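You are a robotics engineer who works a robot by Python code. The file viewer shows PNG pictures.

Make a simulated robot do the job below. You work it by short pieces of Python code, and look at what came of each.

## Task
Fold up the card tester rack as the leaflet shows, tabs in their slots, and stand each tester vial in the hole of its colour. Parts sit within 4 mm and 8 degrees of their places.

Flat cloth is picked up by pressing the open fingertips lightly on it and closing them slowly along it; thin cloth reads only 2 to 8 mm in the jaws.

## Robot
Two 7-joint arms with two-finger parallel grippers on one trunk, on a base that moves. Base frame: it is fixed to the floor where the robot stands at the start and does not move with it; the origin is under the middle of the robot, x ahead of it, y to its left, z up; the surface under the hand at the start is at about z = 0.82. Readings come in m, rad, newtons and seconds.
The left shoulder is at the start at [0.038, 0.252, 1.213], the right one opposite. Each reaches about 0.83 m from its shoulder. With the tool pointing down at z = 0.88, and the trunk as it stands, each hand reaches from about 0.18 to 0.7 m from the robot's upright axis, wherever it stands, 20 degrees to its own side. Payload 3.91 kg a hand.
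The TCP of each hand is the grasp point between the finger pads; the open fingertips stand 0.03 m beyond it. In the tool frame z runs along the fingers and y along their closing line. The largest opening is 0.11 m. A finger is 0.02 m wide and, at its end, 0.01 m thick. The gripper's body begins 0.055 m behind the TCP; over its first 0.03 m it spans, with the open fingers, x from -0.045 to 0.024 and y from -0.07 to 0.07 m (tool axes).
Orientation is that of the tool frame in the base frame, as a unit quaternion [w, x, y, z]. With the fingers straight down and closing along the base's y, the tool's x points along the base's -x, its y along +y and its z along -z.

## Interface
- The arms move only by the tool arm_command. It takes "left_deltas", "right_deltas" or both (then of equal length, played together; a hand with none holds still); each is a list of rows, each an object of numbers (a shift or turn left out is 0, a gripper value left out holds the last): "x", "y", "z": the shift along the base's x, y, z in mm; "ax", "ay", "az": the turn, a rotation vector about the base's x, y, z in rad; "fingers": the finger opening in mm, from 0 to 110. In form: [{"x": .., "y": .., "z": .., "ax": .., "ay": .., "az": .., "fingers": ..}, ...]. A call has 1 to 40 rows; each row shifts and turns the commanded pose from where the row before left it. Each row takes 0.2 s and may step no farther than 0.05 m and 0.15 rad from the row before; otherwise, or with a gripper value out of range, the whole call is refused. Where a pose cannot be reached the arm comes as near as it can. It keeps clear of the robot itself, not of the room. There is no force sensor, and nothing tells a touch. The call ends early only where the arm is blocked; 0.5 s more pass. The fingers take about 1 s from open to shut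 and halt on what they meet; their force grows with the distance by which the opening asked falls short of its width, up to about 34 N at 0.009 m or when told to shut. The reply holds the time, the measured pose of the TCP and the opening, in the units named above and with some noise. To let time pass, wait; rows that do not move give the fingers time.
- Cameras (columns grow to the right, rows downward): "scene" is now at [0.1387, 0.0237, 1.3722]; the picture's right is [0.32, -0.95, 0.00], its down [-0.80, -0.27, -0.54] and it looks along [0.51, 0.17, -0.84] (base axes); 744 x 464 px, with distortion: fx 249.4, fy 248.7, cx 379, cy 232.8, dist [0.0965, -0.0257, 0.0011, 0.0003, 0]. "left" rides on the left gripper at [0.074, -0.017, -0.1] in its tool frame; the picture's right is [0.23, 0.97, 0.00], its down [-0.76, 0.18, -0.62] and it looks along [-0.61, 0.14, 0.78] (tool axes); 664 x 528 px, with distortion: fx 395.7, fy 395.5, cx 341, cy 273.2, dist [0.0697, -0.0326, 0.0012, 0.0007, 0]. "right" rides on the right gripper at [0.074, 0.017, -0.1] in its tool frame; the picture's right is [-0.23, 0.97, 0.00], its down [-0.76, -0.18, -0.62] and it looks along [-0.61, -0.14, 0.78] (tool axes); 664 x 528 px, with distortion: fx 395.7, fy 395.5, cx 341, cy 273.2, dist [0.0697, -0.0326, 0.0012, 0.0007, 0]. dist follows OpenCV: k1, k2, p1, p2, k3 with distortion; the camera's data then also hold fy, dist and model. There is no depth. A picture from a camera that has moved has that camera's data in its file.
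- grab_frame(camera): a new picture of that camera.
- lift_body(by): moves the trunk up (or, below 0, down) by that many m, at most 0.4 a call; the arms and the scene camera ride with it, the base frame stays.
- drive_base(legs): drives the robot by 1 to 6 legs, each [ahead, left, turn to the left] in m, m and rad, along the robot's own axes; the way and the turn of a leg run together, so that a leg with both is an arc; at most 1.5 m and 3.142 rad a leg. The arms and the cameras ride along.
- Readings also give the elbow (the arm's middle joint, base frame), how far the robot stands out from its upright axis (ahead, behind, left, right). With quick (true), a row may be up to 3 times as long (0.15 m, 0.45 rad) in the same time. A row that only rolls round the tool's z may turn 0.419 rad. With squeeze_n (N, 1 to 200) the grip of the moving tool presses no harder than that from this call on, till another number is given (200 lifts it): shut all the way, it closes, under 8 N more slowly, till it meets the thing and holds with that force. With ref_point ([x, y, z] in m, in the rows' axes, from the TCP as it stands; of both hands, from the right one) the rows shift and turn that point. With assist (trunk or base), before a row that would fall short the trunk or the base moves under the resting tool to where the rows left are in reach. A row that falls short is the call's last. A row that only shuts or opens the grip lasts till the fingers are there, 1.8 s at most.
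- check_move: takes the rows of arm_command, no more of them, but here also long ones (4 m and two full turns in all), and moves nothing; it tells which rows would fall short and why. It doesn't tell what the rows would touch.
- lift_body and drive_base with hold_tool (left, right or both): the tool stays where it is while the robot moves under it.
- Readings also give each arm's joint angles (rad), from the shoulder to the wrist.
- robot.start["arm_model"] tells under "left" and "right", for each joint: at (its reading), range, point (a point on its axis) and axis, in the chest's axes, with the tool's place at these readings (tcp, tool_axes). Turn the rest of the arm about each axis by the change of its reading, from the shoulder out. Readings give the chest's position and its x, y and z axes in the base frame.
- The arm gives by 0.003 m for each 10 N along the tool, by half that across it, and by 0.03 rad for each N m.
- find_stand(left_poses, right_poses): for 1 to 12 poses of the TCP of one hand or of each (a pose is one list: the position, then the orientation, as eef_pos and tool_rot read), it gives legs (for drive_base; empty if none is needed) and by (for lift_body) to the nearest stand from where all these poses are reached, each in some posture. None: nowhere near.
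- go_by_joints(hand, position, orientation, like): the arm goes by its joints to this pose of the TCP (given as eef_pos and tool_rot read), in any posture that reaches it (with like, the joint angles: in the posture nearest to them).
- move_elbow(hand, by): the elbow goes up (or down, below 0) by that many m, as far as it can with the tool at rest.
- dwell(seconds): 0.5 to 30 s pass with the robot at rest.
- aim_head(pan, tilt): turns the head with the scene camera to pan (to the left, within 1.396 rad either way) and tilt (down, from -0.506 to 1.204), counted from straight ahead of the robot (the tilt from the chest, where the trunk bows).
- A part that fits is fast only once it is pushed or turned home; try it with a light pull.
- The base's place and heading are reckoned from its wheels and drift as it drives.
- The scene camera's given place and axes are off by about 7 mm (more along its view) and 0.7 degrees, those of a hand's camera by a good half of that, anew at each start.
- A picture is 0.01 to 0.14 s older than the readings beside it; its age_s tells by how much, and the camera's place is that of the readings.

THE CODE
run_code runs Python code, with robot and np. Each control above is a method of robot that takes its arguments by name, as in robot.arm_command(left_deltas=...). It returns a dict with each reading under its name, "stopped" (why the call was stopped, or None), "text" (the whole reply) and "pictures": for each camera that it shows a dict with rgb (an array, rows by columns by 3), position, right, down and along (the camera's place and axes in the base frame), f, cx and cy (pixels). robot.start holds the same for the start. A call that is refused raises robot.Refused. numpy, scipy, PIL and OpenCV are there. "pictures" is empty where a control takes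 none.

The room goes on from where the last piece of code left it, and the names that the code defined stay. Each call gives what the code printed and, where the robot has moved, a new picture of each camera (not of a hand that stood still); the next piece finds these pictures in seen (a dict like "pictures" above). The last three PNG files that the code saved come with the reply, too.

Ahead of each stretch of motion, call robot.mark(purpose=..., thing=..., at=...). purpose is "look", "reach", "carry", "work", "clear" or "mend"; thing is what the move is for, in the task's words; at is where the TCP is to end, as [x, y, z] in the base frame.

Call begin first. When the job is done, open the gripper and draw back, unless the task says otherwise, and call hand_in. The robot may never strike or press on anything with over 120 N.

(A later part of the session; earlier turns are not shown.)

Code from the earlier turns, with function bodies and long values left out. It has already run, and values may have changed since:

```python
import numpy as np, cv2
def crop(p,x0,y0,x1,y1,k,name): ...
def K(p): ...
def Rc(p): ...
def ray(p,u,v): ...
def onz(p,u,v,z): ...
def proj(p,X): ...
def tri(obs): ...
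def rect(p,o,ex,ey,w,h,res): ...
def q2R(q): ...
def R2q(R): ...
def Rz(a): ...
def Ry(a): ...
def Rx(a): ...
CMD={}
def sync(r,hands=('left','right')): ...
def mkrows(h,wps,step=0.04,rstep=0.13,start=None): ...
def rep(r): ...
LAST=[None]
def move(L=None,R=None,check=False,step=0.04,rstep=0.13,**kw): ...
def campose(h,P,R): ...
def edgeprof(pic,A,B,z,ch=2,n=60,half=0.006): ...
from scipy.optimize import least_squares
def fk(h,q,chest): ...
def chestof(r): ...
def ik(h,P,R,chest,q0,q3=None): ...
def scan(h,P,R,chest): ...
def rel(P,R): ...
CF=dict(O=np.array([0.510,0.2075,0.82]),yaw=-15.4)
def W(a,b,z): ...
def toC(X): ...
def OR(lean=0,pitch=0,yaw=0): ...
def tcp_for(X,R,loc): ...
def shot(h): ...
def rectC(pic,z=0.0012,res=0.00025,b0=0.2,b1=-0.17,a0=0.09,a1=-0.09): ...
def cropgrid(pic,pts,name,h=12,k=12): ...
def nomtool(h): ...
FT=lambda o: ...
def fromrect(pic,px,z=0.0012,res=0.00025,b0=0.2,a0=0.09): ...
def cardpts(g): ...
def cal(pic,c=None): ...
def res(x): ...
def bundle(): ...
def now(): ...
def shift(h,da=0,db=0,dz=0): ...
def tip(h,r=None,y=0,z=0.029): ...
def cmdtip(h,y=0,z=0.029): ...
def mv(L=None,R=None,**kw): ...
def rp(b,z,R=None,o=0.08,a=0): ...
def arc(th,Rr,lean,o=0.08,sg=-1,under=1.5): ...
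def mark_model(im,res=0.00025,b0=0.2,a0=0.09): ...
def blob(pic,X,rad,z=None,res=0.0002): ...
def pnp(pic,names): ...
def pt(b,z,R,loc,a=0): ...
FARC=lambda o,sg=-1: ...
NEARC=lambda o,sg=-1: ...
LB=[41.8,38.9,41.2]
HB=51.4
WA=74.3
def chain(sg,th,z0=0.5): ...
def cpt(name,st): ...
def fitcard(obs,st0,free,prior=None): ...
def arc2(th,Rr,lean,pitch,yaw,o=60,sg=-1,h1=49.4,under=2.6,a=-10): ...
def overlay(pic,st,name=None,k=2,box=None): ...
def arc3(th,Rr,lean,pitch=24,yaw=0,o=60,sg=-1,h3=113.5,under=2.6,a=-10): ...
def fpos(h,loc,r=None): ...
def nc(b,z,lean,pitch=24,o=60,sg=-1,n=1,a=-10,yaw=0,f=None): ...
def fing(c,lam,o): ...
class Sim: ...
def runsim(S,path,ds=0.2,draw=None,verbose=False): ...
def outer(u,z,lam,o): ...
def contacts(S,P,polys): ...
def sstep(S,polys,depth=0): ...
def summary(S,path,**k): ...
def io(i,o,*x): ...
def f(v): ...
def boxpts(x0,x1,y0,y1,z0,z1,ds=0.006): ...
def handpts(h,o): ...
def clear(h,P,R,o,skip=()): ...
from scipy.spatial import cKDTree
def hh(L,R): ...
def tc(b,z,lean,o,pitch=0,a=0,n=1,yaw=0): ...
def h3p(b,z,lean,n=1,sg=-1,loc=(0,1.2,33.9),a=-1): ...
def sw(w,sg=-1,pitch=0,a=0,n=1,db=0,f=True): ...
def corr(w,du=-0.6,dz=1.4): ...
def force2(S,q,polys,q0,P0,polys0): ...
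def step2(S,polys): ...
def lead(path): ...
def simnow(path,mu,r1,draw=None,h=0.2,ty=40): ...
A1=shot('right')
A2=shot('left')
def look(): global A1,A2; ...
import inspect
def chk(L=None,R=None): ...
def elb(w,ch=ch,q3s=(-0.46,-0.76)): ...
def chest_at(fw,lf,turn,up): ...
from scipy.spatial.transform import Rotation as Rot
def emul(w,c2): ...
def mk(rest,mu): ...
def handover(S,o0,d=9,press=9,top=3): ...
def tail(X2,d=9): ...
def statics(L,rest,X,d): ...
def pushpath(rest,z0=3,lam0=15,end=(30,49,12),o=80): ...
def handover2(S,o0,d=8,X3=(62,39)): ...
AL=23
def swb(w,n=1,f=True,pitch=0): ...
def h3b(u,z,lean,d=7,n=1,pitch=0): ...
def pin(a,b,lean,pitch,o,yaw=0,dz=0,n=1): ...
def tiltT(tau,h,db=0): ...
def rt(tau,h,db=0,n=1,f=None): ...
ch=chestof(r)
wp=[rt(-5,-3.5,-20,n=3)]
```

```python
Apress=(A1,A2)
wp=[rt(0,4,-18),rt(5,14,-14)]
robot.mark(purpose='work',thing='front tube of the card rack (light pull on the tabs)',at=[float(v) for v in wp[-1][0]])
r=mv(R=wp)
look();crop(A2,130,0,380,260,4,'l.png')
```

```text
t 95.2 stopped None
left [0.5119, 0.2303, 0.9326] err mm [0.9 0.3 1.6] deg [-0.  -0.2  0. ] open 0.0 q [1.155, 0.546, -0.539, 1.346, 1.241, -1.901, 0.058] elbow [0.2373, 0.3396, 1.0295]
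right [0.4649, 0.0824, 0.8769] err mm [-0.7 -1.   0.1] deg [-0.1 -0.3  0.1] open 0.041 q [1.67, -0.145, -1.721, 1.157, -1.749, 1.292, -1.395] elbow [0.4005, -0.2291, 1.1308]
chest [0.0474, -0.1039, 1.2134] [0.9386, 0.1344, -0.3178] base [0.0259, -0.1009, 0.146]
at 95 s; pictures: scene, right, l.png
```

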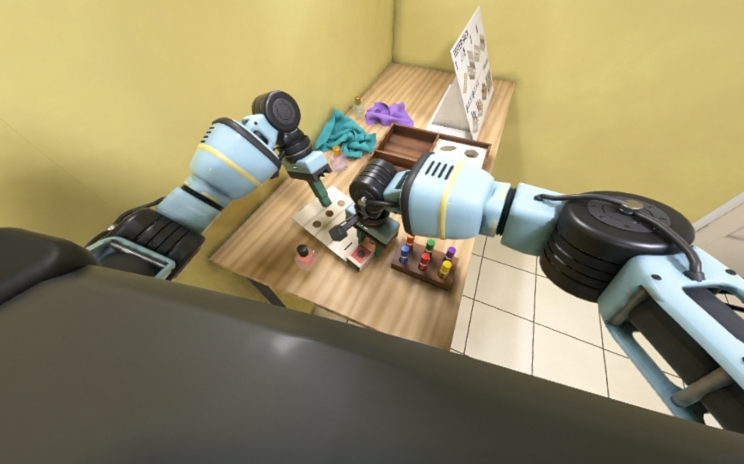

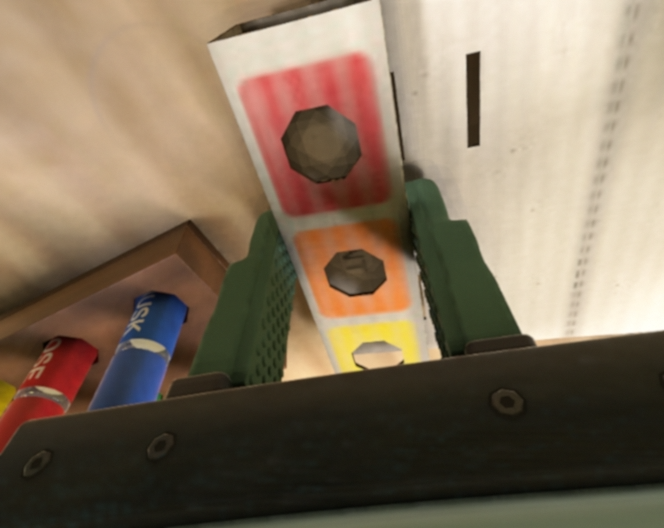

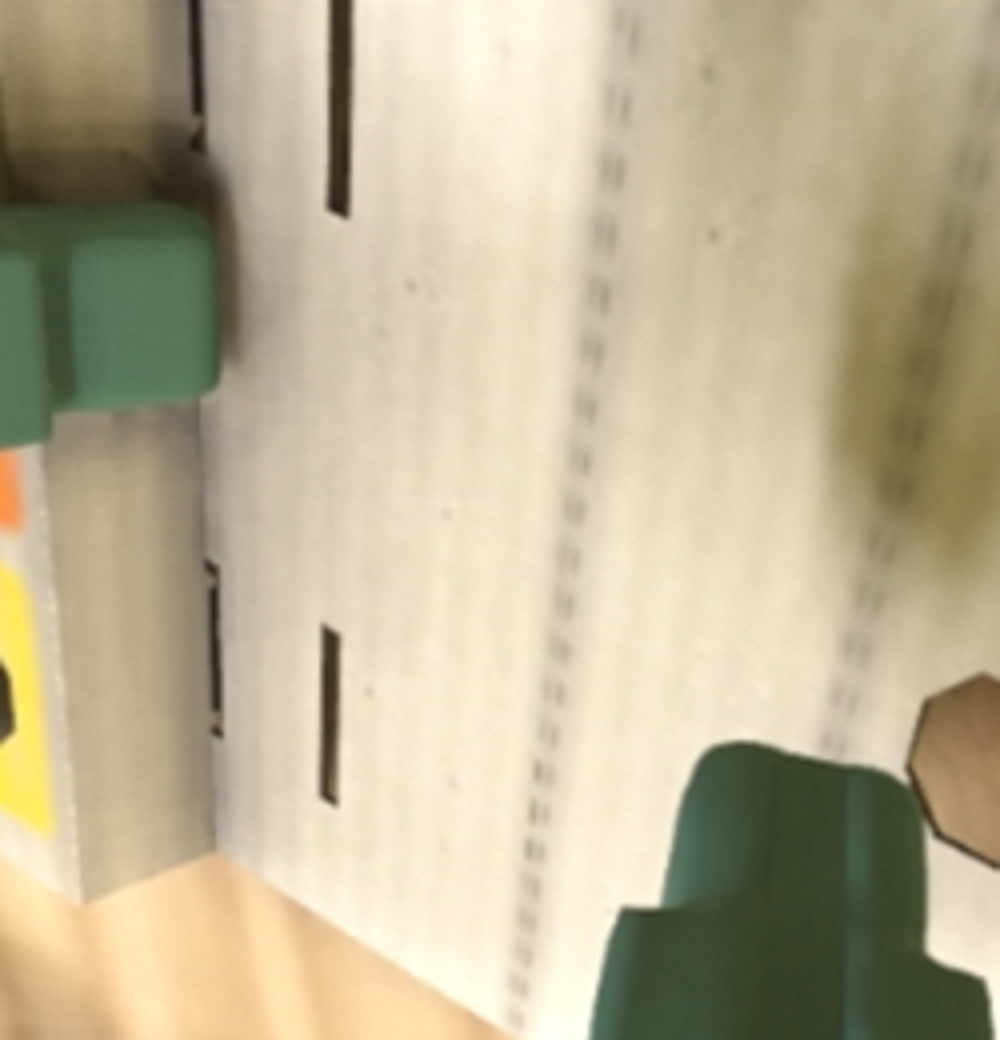

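```python
cropgrid(A2,0,0,664,400,2,'l.png') if 'cropgrid' in globals() else None
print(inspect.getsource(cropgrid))
```

```text
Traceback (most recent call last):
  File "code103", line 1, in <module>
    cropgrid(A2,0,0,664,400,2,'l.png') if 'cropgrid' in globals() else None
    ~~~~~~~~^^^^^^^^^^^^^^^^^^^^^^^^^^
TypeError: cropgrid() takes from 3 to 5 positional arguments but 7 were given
at 95 s; pictures: none, as the robot has not moved
```

```python
crop(A2,0,0,664,400,2,'l.png')
```

```text
at 95 s; pictures: l.png
```

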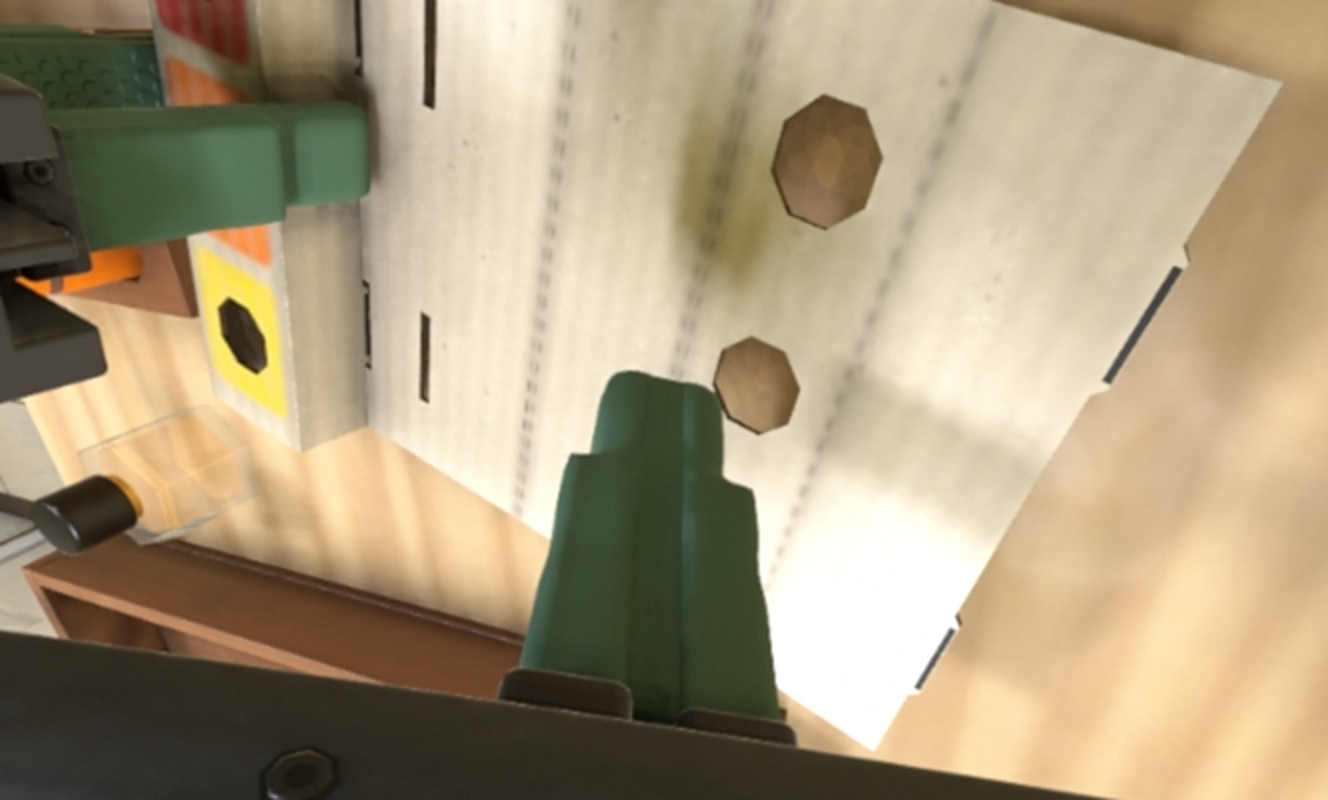

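```python
def cptT(name,s):
    """s=(da,db,dyaw,F1,F2,F3,B1,B2,B3,tau,h)"""
    X=cpt(name,[0,0,0]+list(s[3:9]));X=tiltT(s[9],s[10])(X,Rot.identity())[0]
    v=Rz(s[2]).apply(toC(X)*1e3)+[s[0],s[1],0];return W(*(v*1e-3))
def fitT(obs,s0,free):
    s0=np.array(s0,float)
    def f(v):
        s=s0.copy();s[free]=v
        return np.r_[np.concatenate([proj(cal(pc),cptT(n,s))[0]-uv for pc,n,uv in obs]),(v-s0[free])*0.02]
    o=least_squares(f,s0[free]);s=s0.copy();s[free]=o.x;print('state',s.round(1),'res',o.fun[:2*len(obs)].round(1));return s
h2=lambda u,v:((u+.5)/2-.5,(v+.5)/2-.5)
obs=[(A2,(1,3,-WA),h2(1282,83)),(A2,(1,3,WA),h2(874,750)),(A2,(1,1,-45.5,19.4),h2(827,161)),(A2,(1,1,0,19.4),h2(756,385)),
(A2,(1,0,WA),h2(518,517)),(A2,(0,12.05,53.2),h2(424,402)),(A2,(0,12.05,26),h2(425,314)),(A2,(0,12.05,-26),h2(429,107)),(A2,(1,2,-WA),h2(997,2)),(A2,(-1,2,WA),h2(301,451)),(A2,(-1,3,WA),h2(368,426)),
(A1,(0,12.05,-53.2),(473,53)),(A1,(0,12.05,-26),(473,147)),(A1,(-1,1,-45.5,19.4),(322,144)),(A1,(-1,1,0,19.4),(355.5,272)),(A1,(-1,1,-WA),(208,43))]
sT=fitT(obs,[0,-14,0,94,88,90,-5,-2,0,9,14],[0,1,2,3,4,5,6,7,8,9,10])
print(toC(cptT((1,3,AL),sT))*1e3)
```

```text
state [ -1.4 -12.8   0.3  93.2  88.7  92.7  -7.3  16.6 -10.    9.3  16.2] res [ 0.9 -0.1  0.3  0.1  0.1  1.3  1.  -0.7 -0.7  1.5  0.2  0.1  0.6  1.2  0.2  0.5 -1.2  0.1  1.2  0.8  0.6 -1.  -1.4 -0.1 -0.4 -0.2 -0.5  1.3  0.1  1.6 -0.4
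 -2.5]
[ 20.6445 156.4005  53.454 ]
at 95 s; pictures: none, as the robot has not moved
```

```python
sT=fitT(obs,[0,-14,0,94,88,90,-1,0,0,9,14],[0,1,2,3,4,5,6,9,10]);print(toC(cptT((1,3,AL),sT))*1e3)
sT2=fitT(obs,[0,-14,0,94,88,90,-1,0,0,9,14],[0,1,2,3,4,5,6,7,9,10]);print(toC(cptT((1,3,AL),sT2))*1e3)
# card pose for a given hand pose: rigid with the right hand
Hn=(CMD['right'][0].copy(),CMD['right'][1])
def cardpt(name,w,s=None):
    X=cptT(name,sT if s is None else s);return w[0]+(w[1]*Hn[1].inv()).apply(X-Hn[0])
for a in((20,30,-14),(26,36,-14),(30,40,-14),(34,44,-14)):
    w=rt(*a);E=toC(cardpt((1,3,AL),w))*1e3;H=toC(cardpt((1,2,AL),w))*1e3
    sl=np.degrees(np.arctan2(E[2]-H[2],E[1]-H[1]));print(a,E.round(1),H.round(1),'slope %.1f'%sl,clear('right',w[0],w[1],42))
    for lean in(30,38,45):
        l=np.radians(lean);g=tc(H[1]+8*np.cos(np.radians(sl)),H[2]+8*np.sin(np.radians(sl)),lean,60,a=AL);pre=(g[0]-g[1].apply([0,0,0.04]),g[1],60)
        print('    ',lean,elb(pre,ch,(-0.76,)),clear('left',*pre))
```

```text
state [ -1.4 -13.3   0.3  93.7  88.1  92.4   0.8   0.    0.    8.8  16.4] res [ 2.8  0.2  1.4  0.2 -1.5  1.9 -0.6  0.6 -0.4  0.8  0.1 -0.3  0.4  0.8  0.1  0.2  1.1  0.6  1.4  0.8  0.6 -1.1 -3.1  0.  -1.8 -0.3 -0.3  1.5  0.2  1.7 -0.5
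 -2.2]
[ 20.603  156.9185  53.1744]
state [ -1.4 -13.1   0.4  94.2  87.4  93.4  -5.4   8.6   0.    9.6  15.7] res [ 1.6 -0.2  0.1  1.5  0.3  1.3  1.3 -0.8 -1.3  1.4 -0.1 -0.1  0.2  1.  -0.3  0.3  1.3  0.6  1.2  0.9  0.5 -1.  -2.9  0.4 -1.6  0.1 -0.7  1.4 -0.   1.4 -0.1
 -2.2]
[ 20.5797 156.4511  54.4146]
(20, 30, -14) [ 20.6 138.8 125.7] [ 20.8 101.3 108.6] slope 24.6 fingers-blue 26
     30  | q3 -0.76 e 0.000 q6 -1.87 elbow [0.275 0.35  1.102] wrist [0.578 0.351 1.158] body-wall 60
     38  | q3 -0.76 e 0.000 q6 -1.89 elbow [0.281 0.344 1.106] wrist [0.586 0.379 1.138] body-wall 31
     45  | q3 -0.76 e 0.000 q6 -1.92 elbow [0.292 0.333 1.112] wrist [0.593 0.402 1.117] body-wall 8
(26, 36, -14) [ 20.6 127.5 152.7] [ 20.8  92.  131.7] slope 30.6 fingers-blue 22
     30  | q3 -0.76 e 0.000 q6 -1.90 elbow [0.276 0.353 1.109] wrist [0.576 0.341 1.182] body-wall 69
     38  | q3 -0.76 e 0.000 q6 -1.91 elbow [0.28  0.349 1.111] wrist [0.584 0.37  1.161] body-wall 40
     45  | q3 -0.76 e 0.000 q6 -1.93 elbow [0.287 0.341 1.114] wrist [0.59  0.393 1.141] body-wall 18
(30, 40, -14) [ 20.6 118.7 170. ] [ 20.8  84.8 146.6] slope 34.6 fingers-blue 21
     30  | q3 -0.76 e 0.000 q6 -1.91 elbow [0.277 0.353 1.114] wrist [0.574 0.334 1.197] body-wall 76
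     38  | q3 -0.76 e 0.000 q6 -1.92 elbow [0.28  0.351 1.115] wrist [0.582 0.363 1.177] body-wall 47
     45  | q3 -0.76 e 0.000 q6 -1.93 elbow [0.285 0.345 1.116] wrist [0.588 0.386 1.156] body-wall 25
(34, 44, -14) [ 20.6 109.1 186.6] [ 20.8  76.9 160.9] slope 38.6 fingers-blue 19
     30  | q3 -0.76 e 0.000 q6 -1.93 elbow [0.279 0.354 1.118] wrist [0.571 0.326 1.212] body-wall 84
     38  | q3 -0.76 e 0.000 q6 -1.92 elbow [0.28  0.352 1.119] wrist [0.58  0.355 1.192] body-wall 55
     45  | q3 -0.76 e 0.000 q6 -1.94 elbow [0.283 0.348 1.119] wrist [0.586 0.378 1.171] body-wall 33
at 95 s; pictures: none, as the robot has not moved
```

```python
wR=rt(32,43,-14);E=toC(cardpt((1,3,AL),wR))*1e3;H=toC(cardpt((1,2,AL),wR))*1e3
t=(E-H)/np.linalg.norm(E-H);nrm=np.array([0,-t[2],t[1]]);lean=40;ax=np.array([0,np.sin(np.radians(lean)),np.cos(np.radians(lean))])
M=H+t*24.5-nrm*0.9;C=M-ax*16.5;print(E,H,C)
g=tc(C[1],C[2],lean,36,a=H[0]);pre=(g[0]-g[1].apply([0,0,0.045]),g[1],36)
pl=toC(pre[0])*1e3;print(pl)
L=[tc(100,125,29,36,a=0),tc(110,165,34,36,a=11),tc(116,190,38,36,a=18),pre+(1,),(g[0]-g[1].apply([0,0,0.022]),g[1],None,1),(g[0],g[1],None,1)]
R=[rt(11,21,-14),rt(18,29,-14),rt(25,36,-14),rt(32,43,-14)]
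def wingpts(w): return np.array([cardpt((1,k,a,d),w) for k in range(3) for a in np.arange(-74,75,4) for d in np.arange(0,LB[k]+2.3,3)])
for i,l in enumerate(L):
    w=R[min(i,3)];X=l[1].apply(np.vstack(list(handpts('left',0.036).values())))+l[0]
    print(i,round(cKDTree(wingpts(w)).query(X)[0].min()*1e3),hh((l[0],l[1],36),(w[0],w[1],42)),clear('left',l[0],l[1],36),elb(l,ch,(-0.76,)))
print(chk(L,R),len(mkrows('left',L,0.049,0.149)[0]),len(mkrows('right',R,0.049,0.149)[0]))
```

```text
[ 20.603 114.047 179.398] [ 20.8368  80.9739 154.8307] [ 20.6978  90.5718 156.0777]
[ 20.8368 138.1381 212.765 ]
0 34 71 body-wall 85  | q3 -0.76 e 0.000 q6 -1.81 elbow [0.248 0.367 1.078] wrist [0.548 0.326 1.138]
1 32 102 body-wall 62  | q3 -0.76 e 0.000 q6 -1.88 elbow [0.264 0.362 1.101] wrist [0.565 0.348 1.168]
2 23 127 body-wall 46  | q3 -0.76 e 0.000 q6 -1.92 elbow [0.276 0.356 1.116] wrist [0.577 0.364 1.184]
3 18 142 body-wall 38  | q3 -0.76 e 0.000 q6 -1.93 elbow [0.28  0.352 1.119] wrist [0.582 0.373 1.18 ]
4 15 124 body-wall 52  | q3 -0.76 e 0.000 q6 -1.89 elbow [0.275 0.352 1.106] wrist [0.578 0.358 1.162]
5 13 109 body-wall 65  | q3 -0.76 e 0.000 q6 -1.85 elbow [0.27  0.351 1.093] wrist [0.574 0.345 1.145]
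6 rows: every row is in reach 6 4
at 95 s; pictures: scene
```

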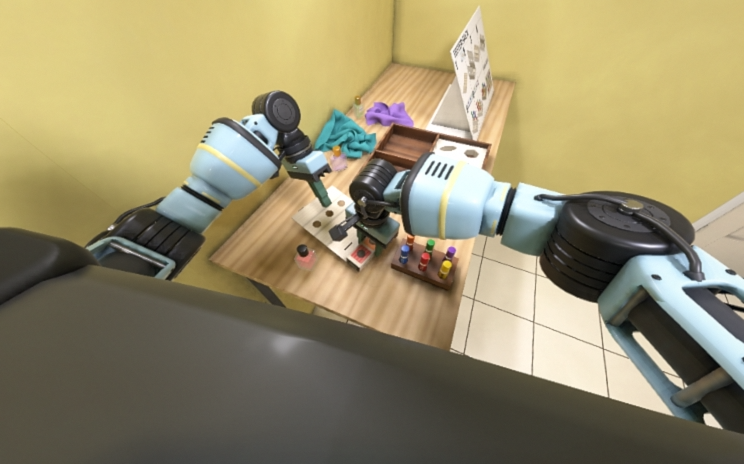

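```python
L=[w[:3]+(2,) for w in L[:4]]+[L[4][:3]+(1,),L[5][:3]+(2,)]
R=[w[:3]+(2,) for w in R[:3]]+[R[3][:3]+(1,)]
robot.mark(purpose='reach',thing='back wing of the card rack (its inner-wall panel)',at=[float(v) for v in g[0]])
r=mv(L,R)
look();crop(A2,0,0,664,400,2,'l.png')
```

```text
t 97.7 stopped None
left [0.5431, 0.229, 1.0012] err mm [1.7 1.9 1.3] deg [-0.  -0.1  0.2] open 0.0361 q [1.456, 0.606, -0.84, 1.052, 1.733, -1.817, 0.007] elbow [0.2702, 0.3553, 1.1032]
right [0.4599, 0.0632, 0.9099] err mm [0.  0.3 0.9] deg [-0.  -0.1 -0.5] open 0.041 q [1.63, 0.192, -1.667, 1.649, -2.061, 0.932, -1.152] elbow [0.4217, -0.3371, 1.115]
chest [0.0476, -0.1039, 1.213] [0.9382, 0.1343, -0.3189] base [0.0259, -0.1008, 0.144]
at 98 s; pictures: scene, right, left, l.png
```

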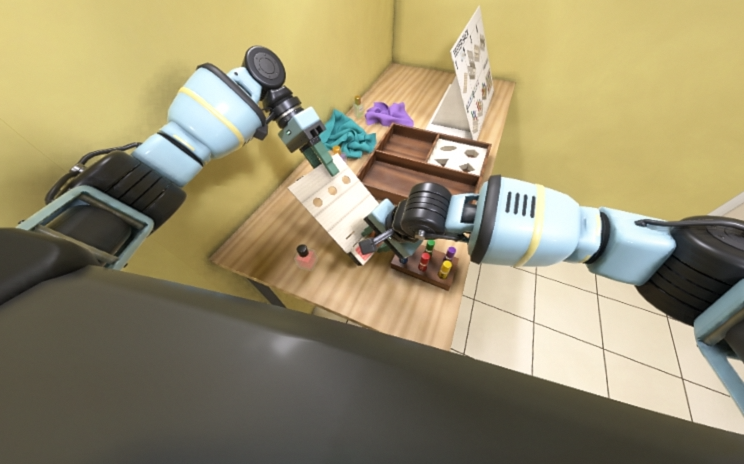

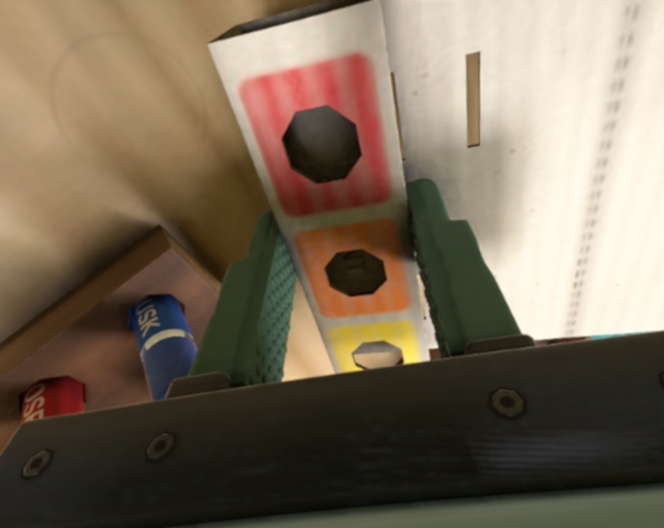

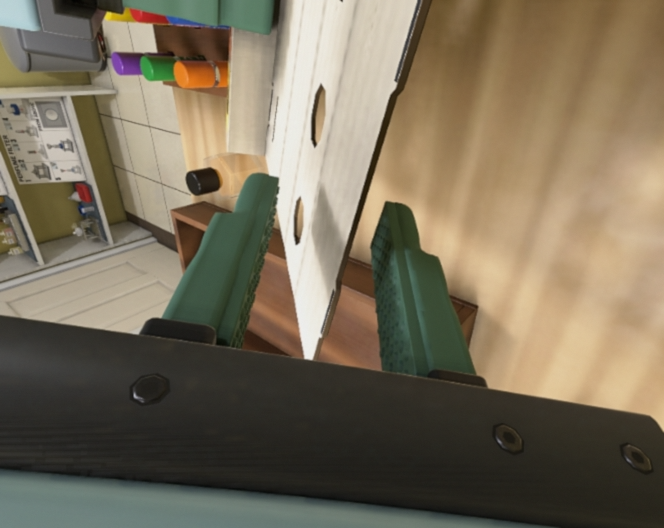

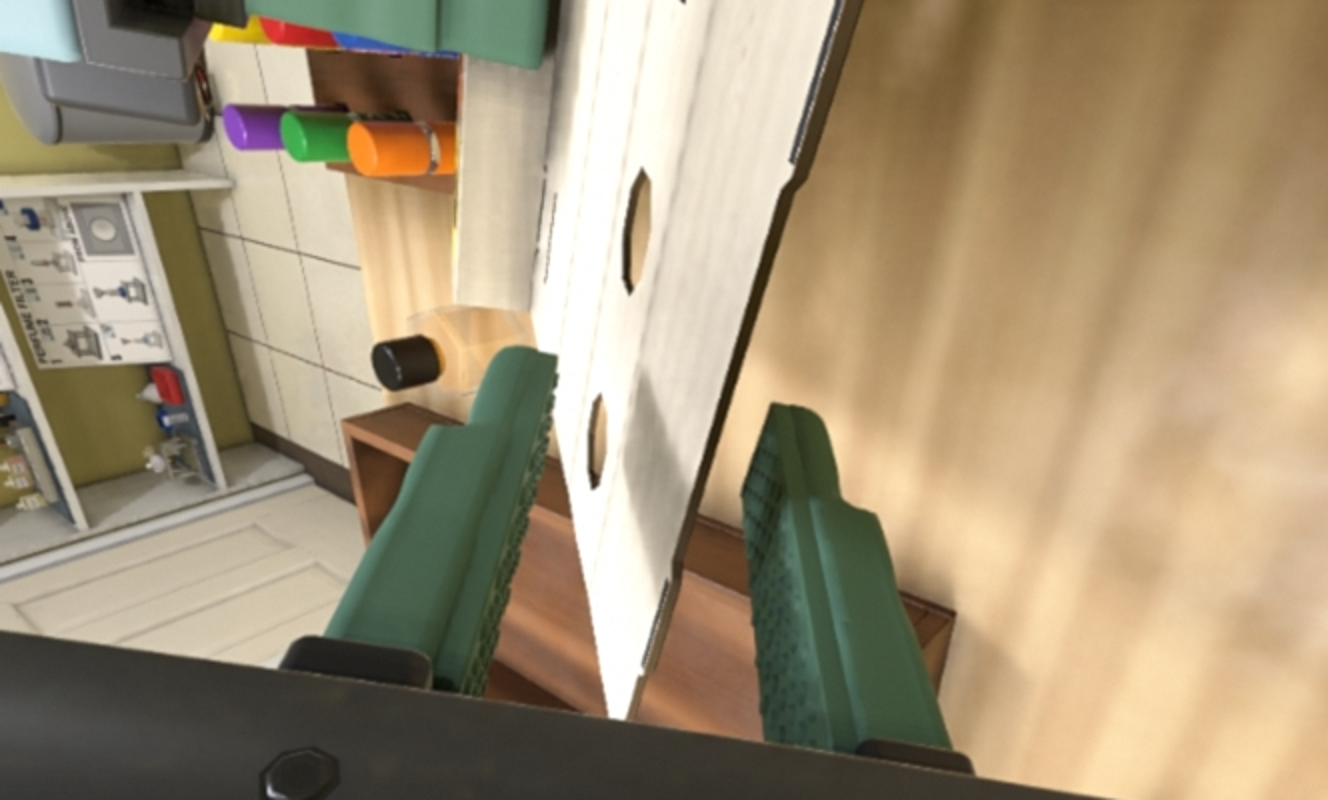

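```python
obs=[(A2,(1,1,0,19.4),h2(637,231)),(A2,(1,1,45.5,19.4),h2(597,441)),(A2,(1,3,-26),h2(782,190)),(A2,(1,3,26),h2(672,570)),(A2,(1,3,-29,2.2),h2(794,164)),(A2,(1,3,50,2.2),h2(644,676)),
(A2,(-1,2,WA),h2(454,305)),(A2,(-1,3,WA),h2(530,311)),(A2,(0,12.05,53.2),h2(546,282)),(A2,(0,12.05,26),h2(555,194)),
(A1,(0,12.05,-53.2),(473,53)),(A1,(0,12.05,-26),(473,147)),(A1,(-1,1,-45.5,19.4),(322,144)),(A1,(-1,1,0,19.4),(355.5,272)),(A1,(-1,1,-WA),(208,43))]
s3=fitT(obs,[-1.4,-13.3,0.3,93.7,88.1,92.4,0,0,0,36,45],[0,1,2,6,7,9,10])
def intool(h,X,r=None):
    r=r or LAST[0];return q2R(r[h+'_tool_rot']).inv().apply(X-np.array(r[h+'_eef_pos']))*1e3
for n in((1,2,AL),(1,3,AL),(1,2,-WA),(1,2,WA)): print(n,intool('left',cptT(n,s3)).round(1),(toC(cptT(n,s3))*1e3).round(1))
```

```text
state [ -0.5 -11.5   0.3  93.7  88.1  92.4  -4.3   3.8   0.   37.4  44.7] res [-0.6 -0.2  0.1 -0.3 -1.6  0.8  1.  -7.5  0.1  2.   0.6 -1.4  1.8  0.   1.1  0.8 -2.2  0.9 -1.6 -0.3 -0.4  0.2  1.  -0.2  0.5  1.1  1.2  0.2  2.5 -1.2]
(1, 2, 23) [ 0.1 -5.3 37.4] [ 22.   83.5 154.4]
(1, 3, 23) [ 0.1  4.1 -2.8] [ 21.9 116.5 179.1]
(1, 2, -74.3) [97.4 -5.6 37.3] [-75.2  83.  154.4]
(1, 2, 74.3) [-51.2  -5.1  37.4] [ 73.3  83.8 154.4]
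at 98 s; pictures: none, as the robot has not moved
```

```python
Hn=(np.array(r['right_eef_pos']),q2R(r['right_tool_rot']));sT=s3.copy()
LOC3=[0,-0.9,37.4]
def left_for(w,th1,th2,lean,n=1):
    s=sT.copy();s[6:9]=[th1,th2,0];X=toC(cardpt((1,2,AL-1),w,s))*1e3;R=OR(lean,0,0.3)
    return (pt(X[1],X[2],R,LOC3,X[0]),R,None,n)
seq=[((25,36,-13),-9,12,37),((18,29,-12),-8,18,33),((11,21,-10),-6,22,28),((5,13,-9),-3,24,23),((0,5,-8),0,25,18),((-1.5,-0.5,-8),1,25,15)]
R=[(None,None,None,3)]+[rt(*a,n=2) for a,_,_,_ in seq]
L=[(None,None,0,3)]+[left_for(rt(*a),t1,t2,ln,2) for a,t1,t2,ln in seq]
print(toC(CMD['left'][0]+CMD['left'][1].apply(np.array(LOC3)*1e-3))*1e3)
for l,w in zip(L[1:],R[1:]):
    H1=toC(cardpt((1,0,AL),w))*1e3;H3=toC(l[0]+l[1].apply(np.array(LOC3)*1e-3))*1e3
    print(H1.round(1),H3.round(1),round(np.linalg.norm((H3-H1)[1:]),1),hh((l[0],l[1],2),(w[0],w[1],42)),clear('left',l[0],l[1],2),clear('right',w[0],w[1],42),elb(l,ch,(-0.76,)))
print(toC(cardpt((-1,0,0),R[-1]))*1e3,chk(L,R))
```

```text
[ 20.8368  84.483  150.2214]
[21.8 25.8 89.5] [ 20.   97.1 126.1] 80.2 119 body-wall 62 fingers-blue 24  | q3 -0.76 e 0.000 q6 -1.83 elbow [0.268 0.35  1.087] wrist [0.574 0.348 1.129]
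[21.8 32.8 70.9] [ 20.  105.5 103.4] 79.7 113 body-wall 66 fingers-blue 29  | q3 -0.76 e 0.000 q6 -1.81 elbow [0.266 0.348 1.08 ] wrist [0.573 0.344 1.115]
[21.8 39.3 50.7] [ 20.1 113.3  79. ] 79.2 98 fingers-tray 71 body-blue 33  | q3 -0.76 e 0.000 q6 -1.78 elbow [0.263 0.346 1.071] wrist [0.57  0.335 1.101]
[21.8 43.  31.8] [ 20.1 117.7  57.4] 78.9 76 fingers-tray 69 body-blue 31  | q3 -0.76 e 0.000 q6 -1.75 elbow [0.26  0.343 1.062] wrist [0.567 0.322 1.088]
[21.8 45.4 14.6] [ 20.2 120.6  38.2] 78.8 56 body-tray 67 body-orange 31  | q3 -0.76 e 0.000 q6 -1.73 elbow [0.257 0.339 1.052] wrist [0.563 0.307 1.076]
[21.8 45.7  6.3] [ 20.2 121.   29.2] 78.8 47 body-tray 60 body-orange 28  | q3 -0.76 e 0.000 q6 -1.72 elbow [0.255 0.337 1.047] wrist [0.56  0.296 1.07 ]
[ -0.2397 -57.1383  -0.4607] 15 rows: every row is in reach
at 98 s; pictures: scene
```

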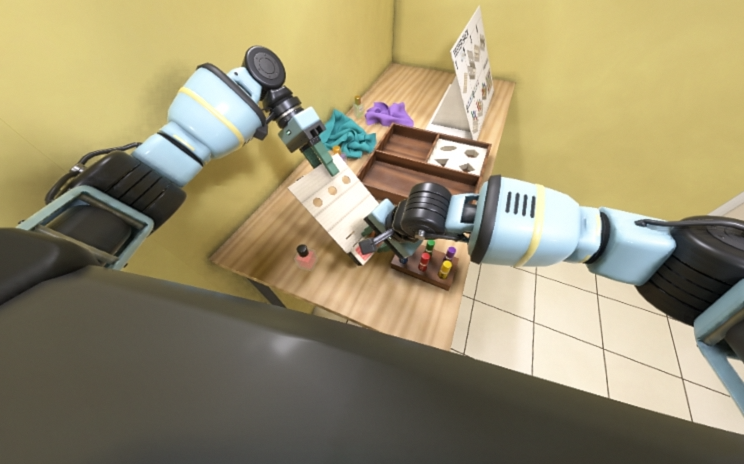

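```python
sync(r,('left',))
def left_for(w,th1,th2,lean,n=1):
    s=sT.copy();s[6:9]=[th1,th2,0];X=toC(cardpt((1,2,AL),w,s))*1e3;R=OR(lean,0,0.3)
    return (pt(X[1],X[2],R,LOC3,X[0]),R,None,n)
seq=[((25,36,-13),-10,15,37),((18,29,-12),-9,20,33),((11,21,-10),-7,24,28),((5,13,-9),-4,26,23),((0,5,-8),-1,27,18),((-1.5,0,-8),0,27,15)]
R=[rt(*a,n=2) for a,_,_,_ in seq];L=[left_for(rt(*a),t1,t2,ln,2) for a,t1,t2,ln in seq]
robot.mark(purpose='work',thing='back wing of the card rack (grip its inner-wall panel, lay the card down)',at=[float(v) for v in L[-1][0]])
r=move(L=[(None,None,0,1)],squeeze_n=15)
assert r['left_opening']<0.005
r=mv(L,R)
look();crop(A2,0,0,664,400,2,'l.png')
```

```text
t 100.0 stopped None
left [0.5435, 0.228, 1.0013] err mm [ 0.4 -1.   0.1] deg [-0.1 -0.2  0.2] open 0.0013 q [1.452, 0.606, -0.838, 1.052, 1.735, -1.817, 0.009] elbow [0.2702, 0.3553, 1.1032]
right [0.4598, 0.0634, 0.9098] err mm [-0.1  0.5  0.8] deg [-0.  -0.3 -0.3] open 0.041 q [1.63, 0.19, -1.667, 1.649, -2.061, 0.932, -1.154] elbow [0.4247, -0.3357, 1.1162]
chest [0.0476, -0.1039, 1.213] [0.9382, 0.1343, -0.3189] base [0.0259, -0.1009, 0.144]
t 102.8 stopped None
left [0.5463, 0.2445, 0.8871] err mm [-1.3 -3.8  0. ] deg [-0.1 -0.3  0.1] open 0.0014 q [1.368, 0.621, -1.035, 1.173, 1.367, -1.578, 0.026] elbow [0.2565, 0.3558, 1.08]
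right [0.4696, 0.0938, 0.8608] err mm [1.1 0.1 0.3] deg [ 0.3 -0.5 -0.2] open 0.0411 q [1.639, -0.279, -1.747, 0.913, -1.703, 1.365, -1.496] elbow [0.3815, -0.1875, 1.1276]
chest [0.0448, -0.1042, 1.215] [0.9392, 0.1345, -0.3159] base [0.0259, -0.1008, 0.144]
at 103 s; pictures: scene, right, left, l.png
```

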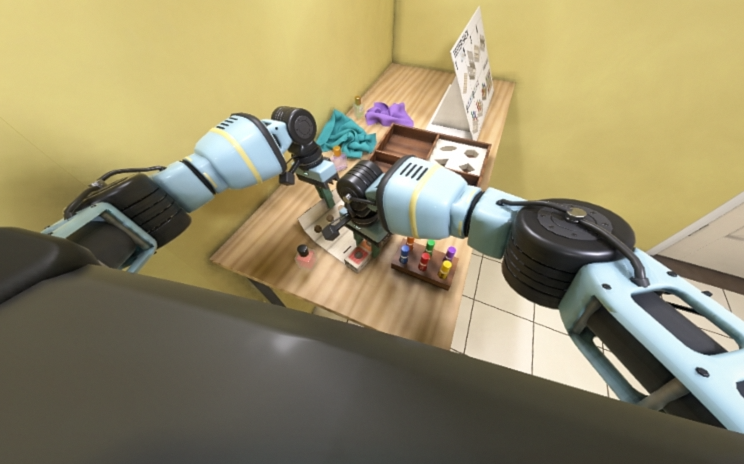

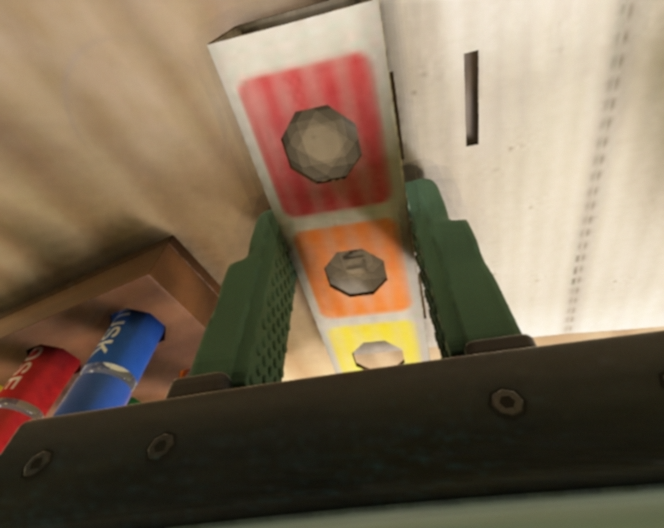

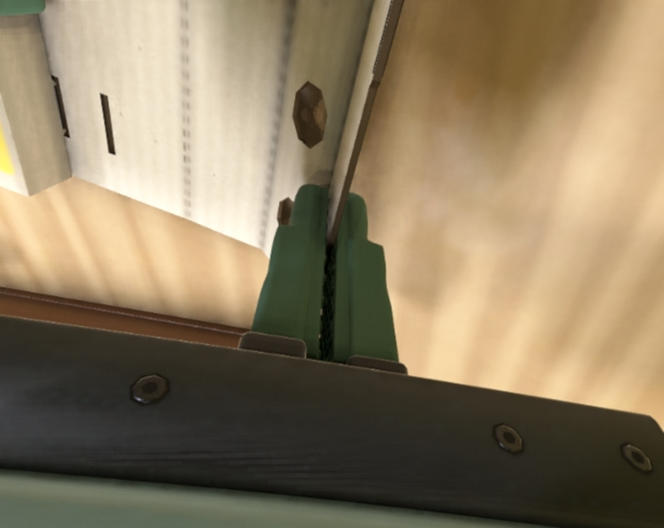

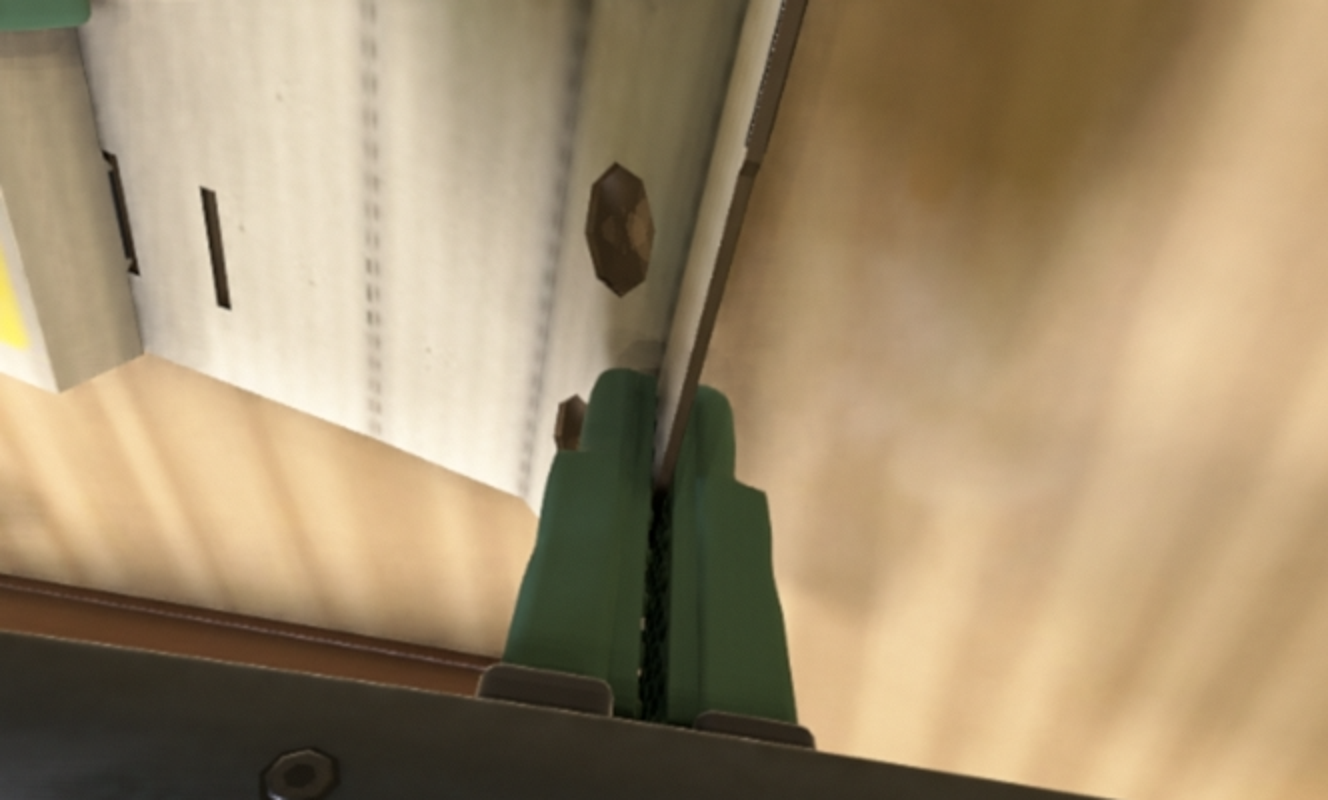

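```python
obs=[(A2,(1,1,0,19.4),h2(620,230)),(A2,(1,1,WA),h2(524,497)),(A2,(1,0,WA),h2(375,438)),(A2,(1,3,-26),h2(741,176)),(A2,(1,3,-29,2.2),h2(748,149)),
(A2,(-1,2,WA),h2(58,392)),(A2,(-1,3,WA),h2(143,354)),(A2,(0,12.05,53.2),h2(224,308)),(A2,(0,12.05,26),h2(208,188)),
(A1,(0,12.05,-53.2),(471,52)),(A1,(0,12.05,-26),(472,145.5)),(A1,(-1,1,-45.5,19.4),(322,144)),(A1,(-1,1,0,19.4),(355.5,272)),(A1,(-1,1,-WA),(208,43))]
s4=fitT(obs,[0,-6,0.3,93.7,88.1,92.4,-5,35,40,3,0],[0,1,2,6,7,8,9,10])
for n in((1,0,AL),(1,1,AL),(1,2,AL),(1,3,AL),(1,2,-WA),(1,2,WA)): print(n,intool('left',cptT(n,s4)).round(1),(toC(cptT(n,s4))*1e3).round(1))
```

```text
state [-2.1 -5.6  0.4 93.7 88.1 92.4 -0.7 35.9 37.8  2.3  1.6] res [ 0.3 -0.9  0.6  1.  -1.4  1.6 -0.6  0.   0.5  0.3  2.1  0.3  1.8 -1.3 -1.9  0.2 -2.8  0.6 -2.  -0.6 -0.8 -0.9  0.6  0.7  1.9  0.2  0.7 -1. ]
(1, 0, 23) [  1.2 -63.4  78.3] [20.6 45.8  6.3]
(1, 1, 23) [  1.1 -23.4  66.3] [20.3 87.6  7.5]
(1, 2, 23) [ 1.   0.3 35.4] [ 20.1 118.4  31.2]
(1, 3, 23) [ 0.8  0.1 -5.8] [ 20.1 128.9  71. ]
(1, 2, -74.3) [98.3  0.3 35. ] [-77.2 117.8  31.2]
(1, 2, 74.3) [-50.3   0.3  35.7] [ 71.4 118.7  31.2]
at 103 s; pictures: none, as the robot has not moved
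```

```python
CF0=dict(CF)
CF['O']=W(-0.0021,-0.0056,0);CF['yaw']+=0.4
sync(r,('left',))
LOC3=[0,-0.5,35.6]
def h3w(u,z,lean,n=1,pitch=0):
    R=OR(lean,pitch);return (pt(HB-u,z,R,LOC3,AL),R,None,n)
print((toC(CMD['left'][0]+CMD['left'][1].apply(np.array(LOC3)*1e-3))*1e3).round(1),(toC(CMD['right'][0])*1e3).round(1))
PIN=(-30,-41,-38,33,27)
def expand(h,wps,step=0.04,rstep=0.13):
    rows,_=mkrows(h,wps,step,rstep);P,R=CMD[h];o=LAST[0][h+'_opening']*1e3;out=[]
    for w in rows:
        P=P+np.array([w['x'],w['y'],w['z']])*1e-3;R=Rot.from_rotvec([w['ax'],w['ay'],w['az']])*R;o=w.get('fingers',o);out.append((P,R,o))
    return out
def boxd(X,lo,hi): return np.linalg.norm(np.maximum(0,np.maximum(np.array(lo)-X,X-np.array(hi))),axis=1).min()
def tubed(h,P,R,o): 
    X=np.array([toC(x) for x in R.apply(handpts(h,o*1e-3)['fingers'])+P])*1e3;return boxd(X,(-74.3,-53.1,-2),(74.3,-11,27))
Rw=[(None,None,54,2),tc(-32,36,-4,54,pitch=4,a=-13,n=2),pin(-27,-24,-16,15,42,dz=20,n=2),pin(-29,-34,-28,26,32,dz=14,n=2),pin(*PIN,dz=7,n=2)]
Lw2=[(None,None,None,2),h3w(-78,17,9,2),h3w(-80.7,2,2,2),h3w(-80.7,-1,-8,2),h3w(-80.7,-1,-18,2)]
eR=expand('right',Rw);eL=expand('left',Lw2)
for i in range(max(len(eR),len(eL))):
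    a=eR[min(i,len(eR)-1)];b=eL[min(i,len(eL)-1)];print(i,hh(b,a),clear('right',*a),round(tubed('right',*a),1),clear('left',*b))
print(chk(Lw2,Rw))
```

```text
[ 24.1 123.   31.2] [-11.4 -33.2  38.9]
0 43 body-orange 28 3.9 body-tray 60
1 43 body-orange 28 3.9 body-tray 60
2 42 fingers-stand 33 4.9 body-tray 55
3 44 fingers-stand 35 7.9 body-tray 51
4 58 fingers-stand 36 8.4 body-tray 46
5 73 fingers-stand 32 13.3 body-tray 42
6 80 fingers-stand 34 8.1 body-tray 42
7 82 fingers-stand 29 8.7 body-tray 42
8 83 fingers-stand 25 7.5 body-tray 43
9 79 fingers-stand 21 6.3 body-tray 45
10 rows: every row is in reach
at 103 s; pictures: scene
```

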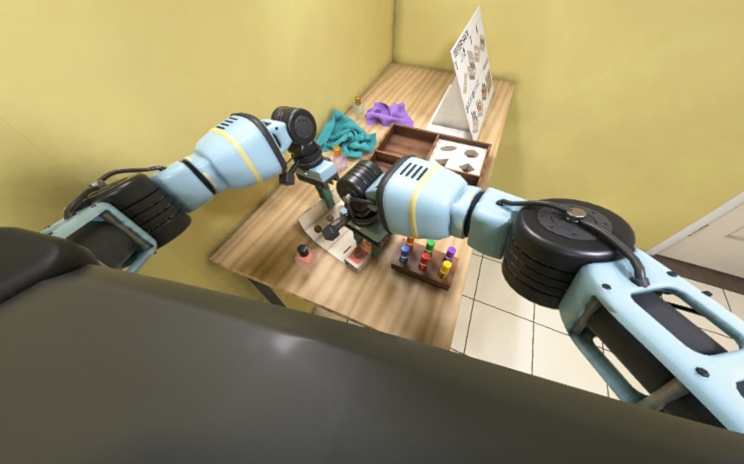

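```python
LOC3=[1,-0.5,35.6]
Lw2=[(None,None,None,2),h3w(-78,17,9,2),h3w(-80.7,2,2,2),h3w(-80.7,-1,-8,2),h3w(-80.7,-1,-18,2)]
robot.mark(purpose='work',thing='back inner wall of the card rack (crease it); right hand comes to steady the front tube',at=[float(v) for v in Lw2[-1][0]])
r=mv(Lw2,Rw)
look();crop(A2,0,0,664,400,2,'l.png');crop(A1,0,0,664,400,2,'r.png');print(fpos('left',LOC3),fpos('right',[10,13.5,29]))
```

```text
t 106.1 stopped None
left [0.5441, 0.2359, 0.8565] err mm [0.7 2.2 1.9] deg [-0. -0.  0.] open 0.0014 q [1.382, 0.565, -1.279, 1.393, 0.859, -1.613, 0.374] elbow [0.2688, 0.3356, 1.0682]
right [0.4349, 0.0667, 0.8718] err mm [1.2 1.6 1.1] deg [-0.1 -0.3 -0.4] open 0.0272 q [1.642, -0.035, -2.004, 1.742, -2.8, 1.326, -0.353] elbow [0.411, -0.2663, 1.1117]
chest [0.0445, -0.1044, 1.215] [0.9393, 0.1345, -0.3155] base [0.0259, -0.1008, 0.144]
[ 23.0669 134.4075   0.8832] [-29.004  -39.218   35.0569]
at 106 s; pictures: scene, right, left, l.png, r.png
```

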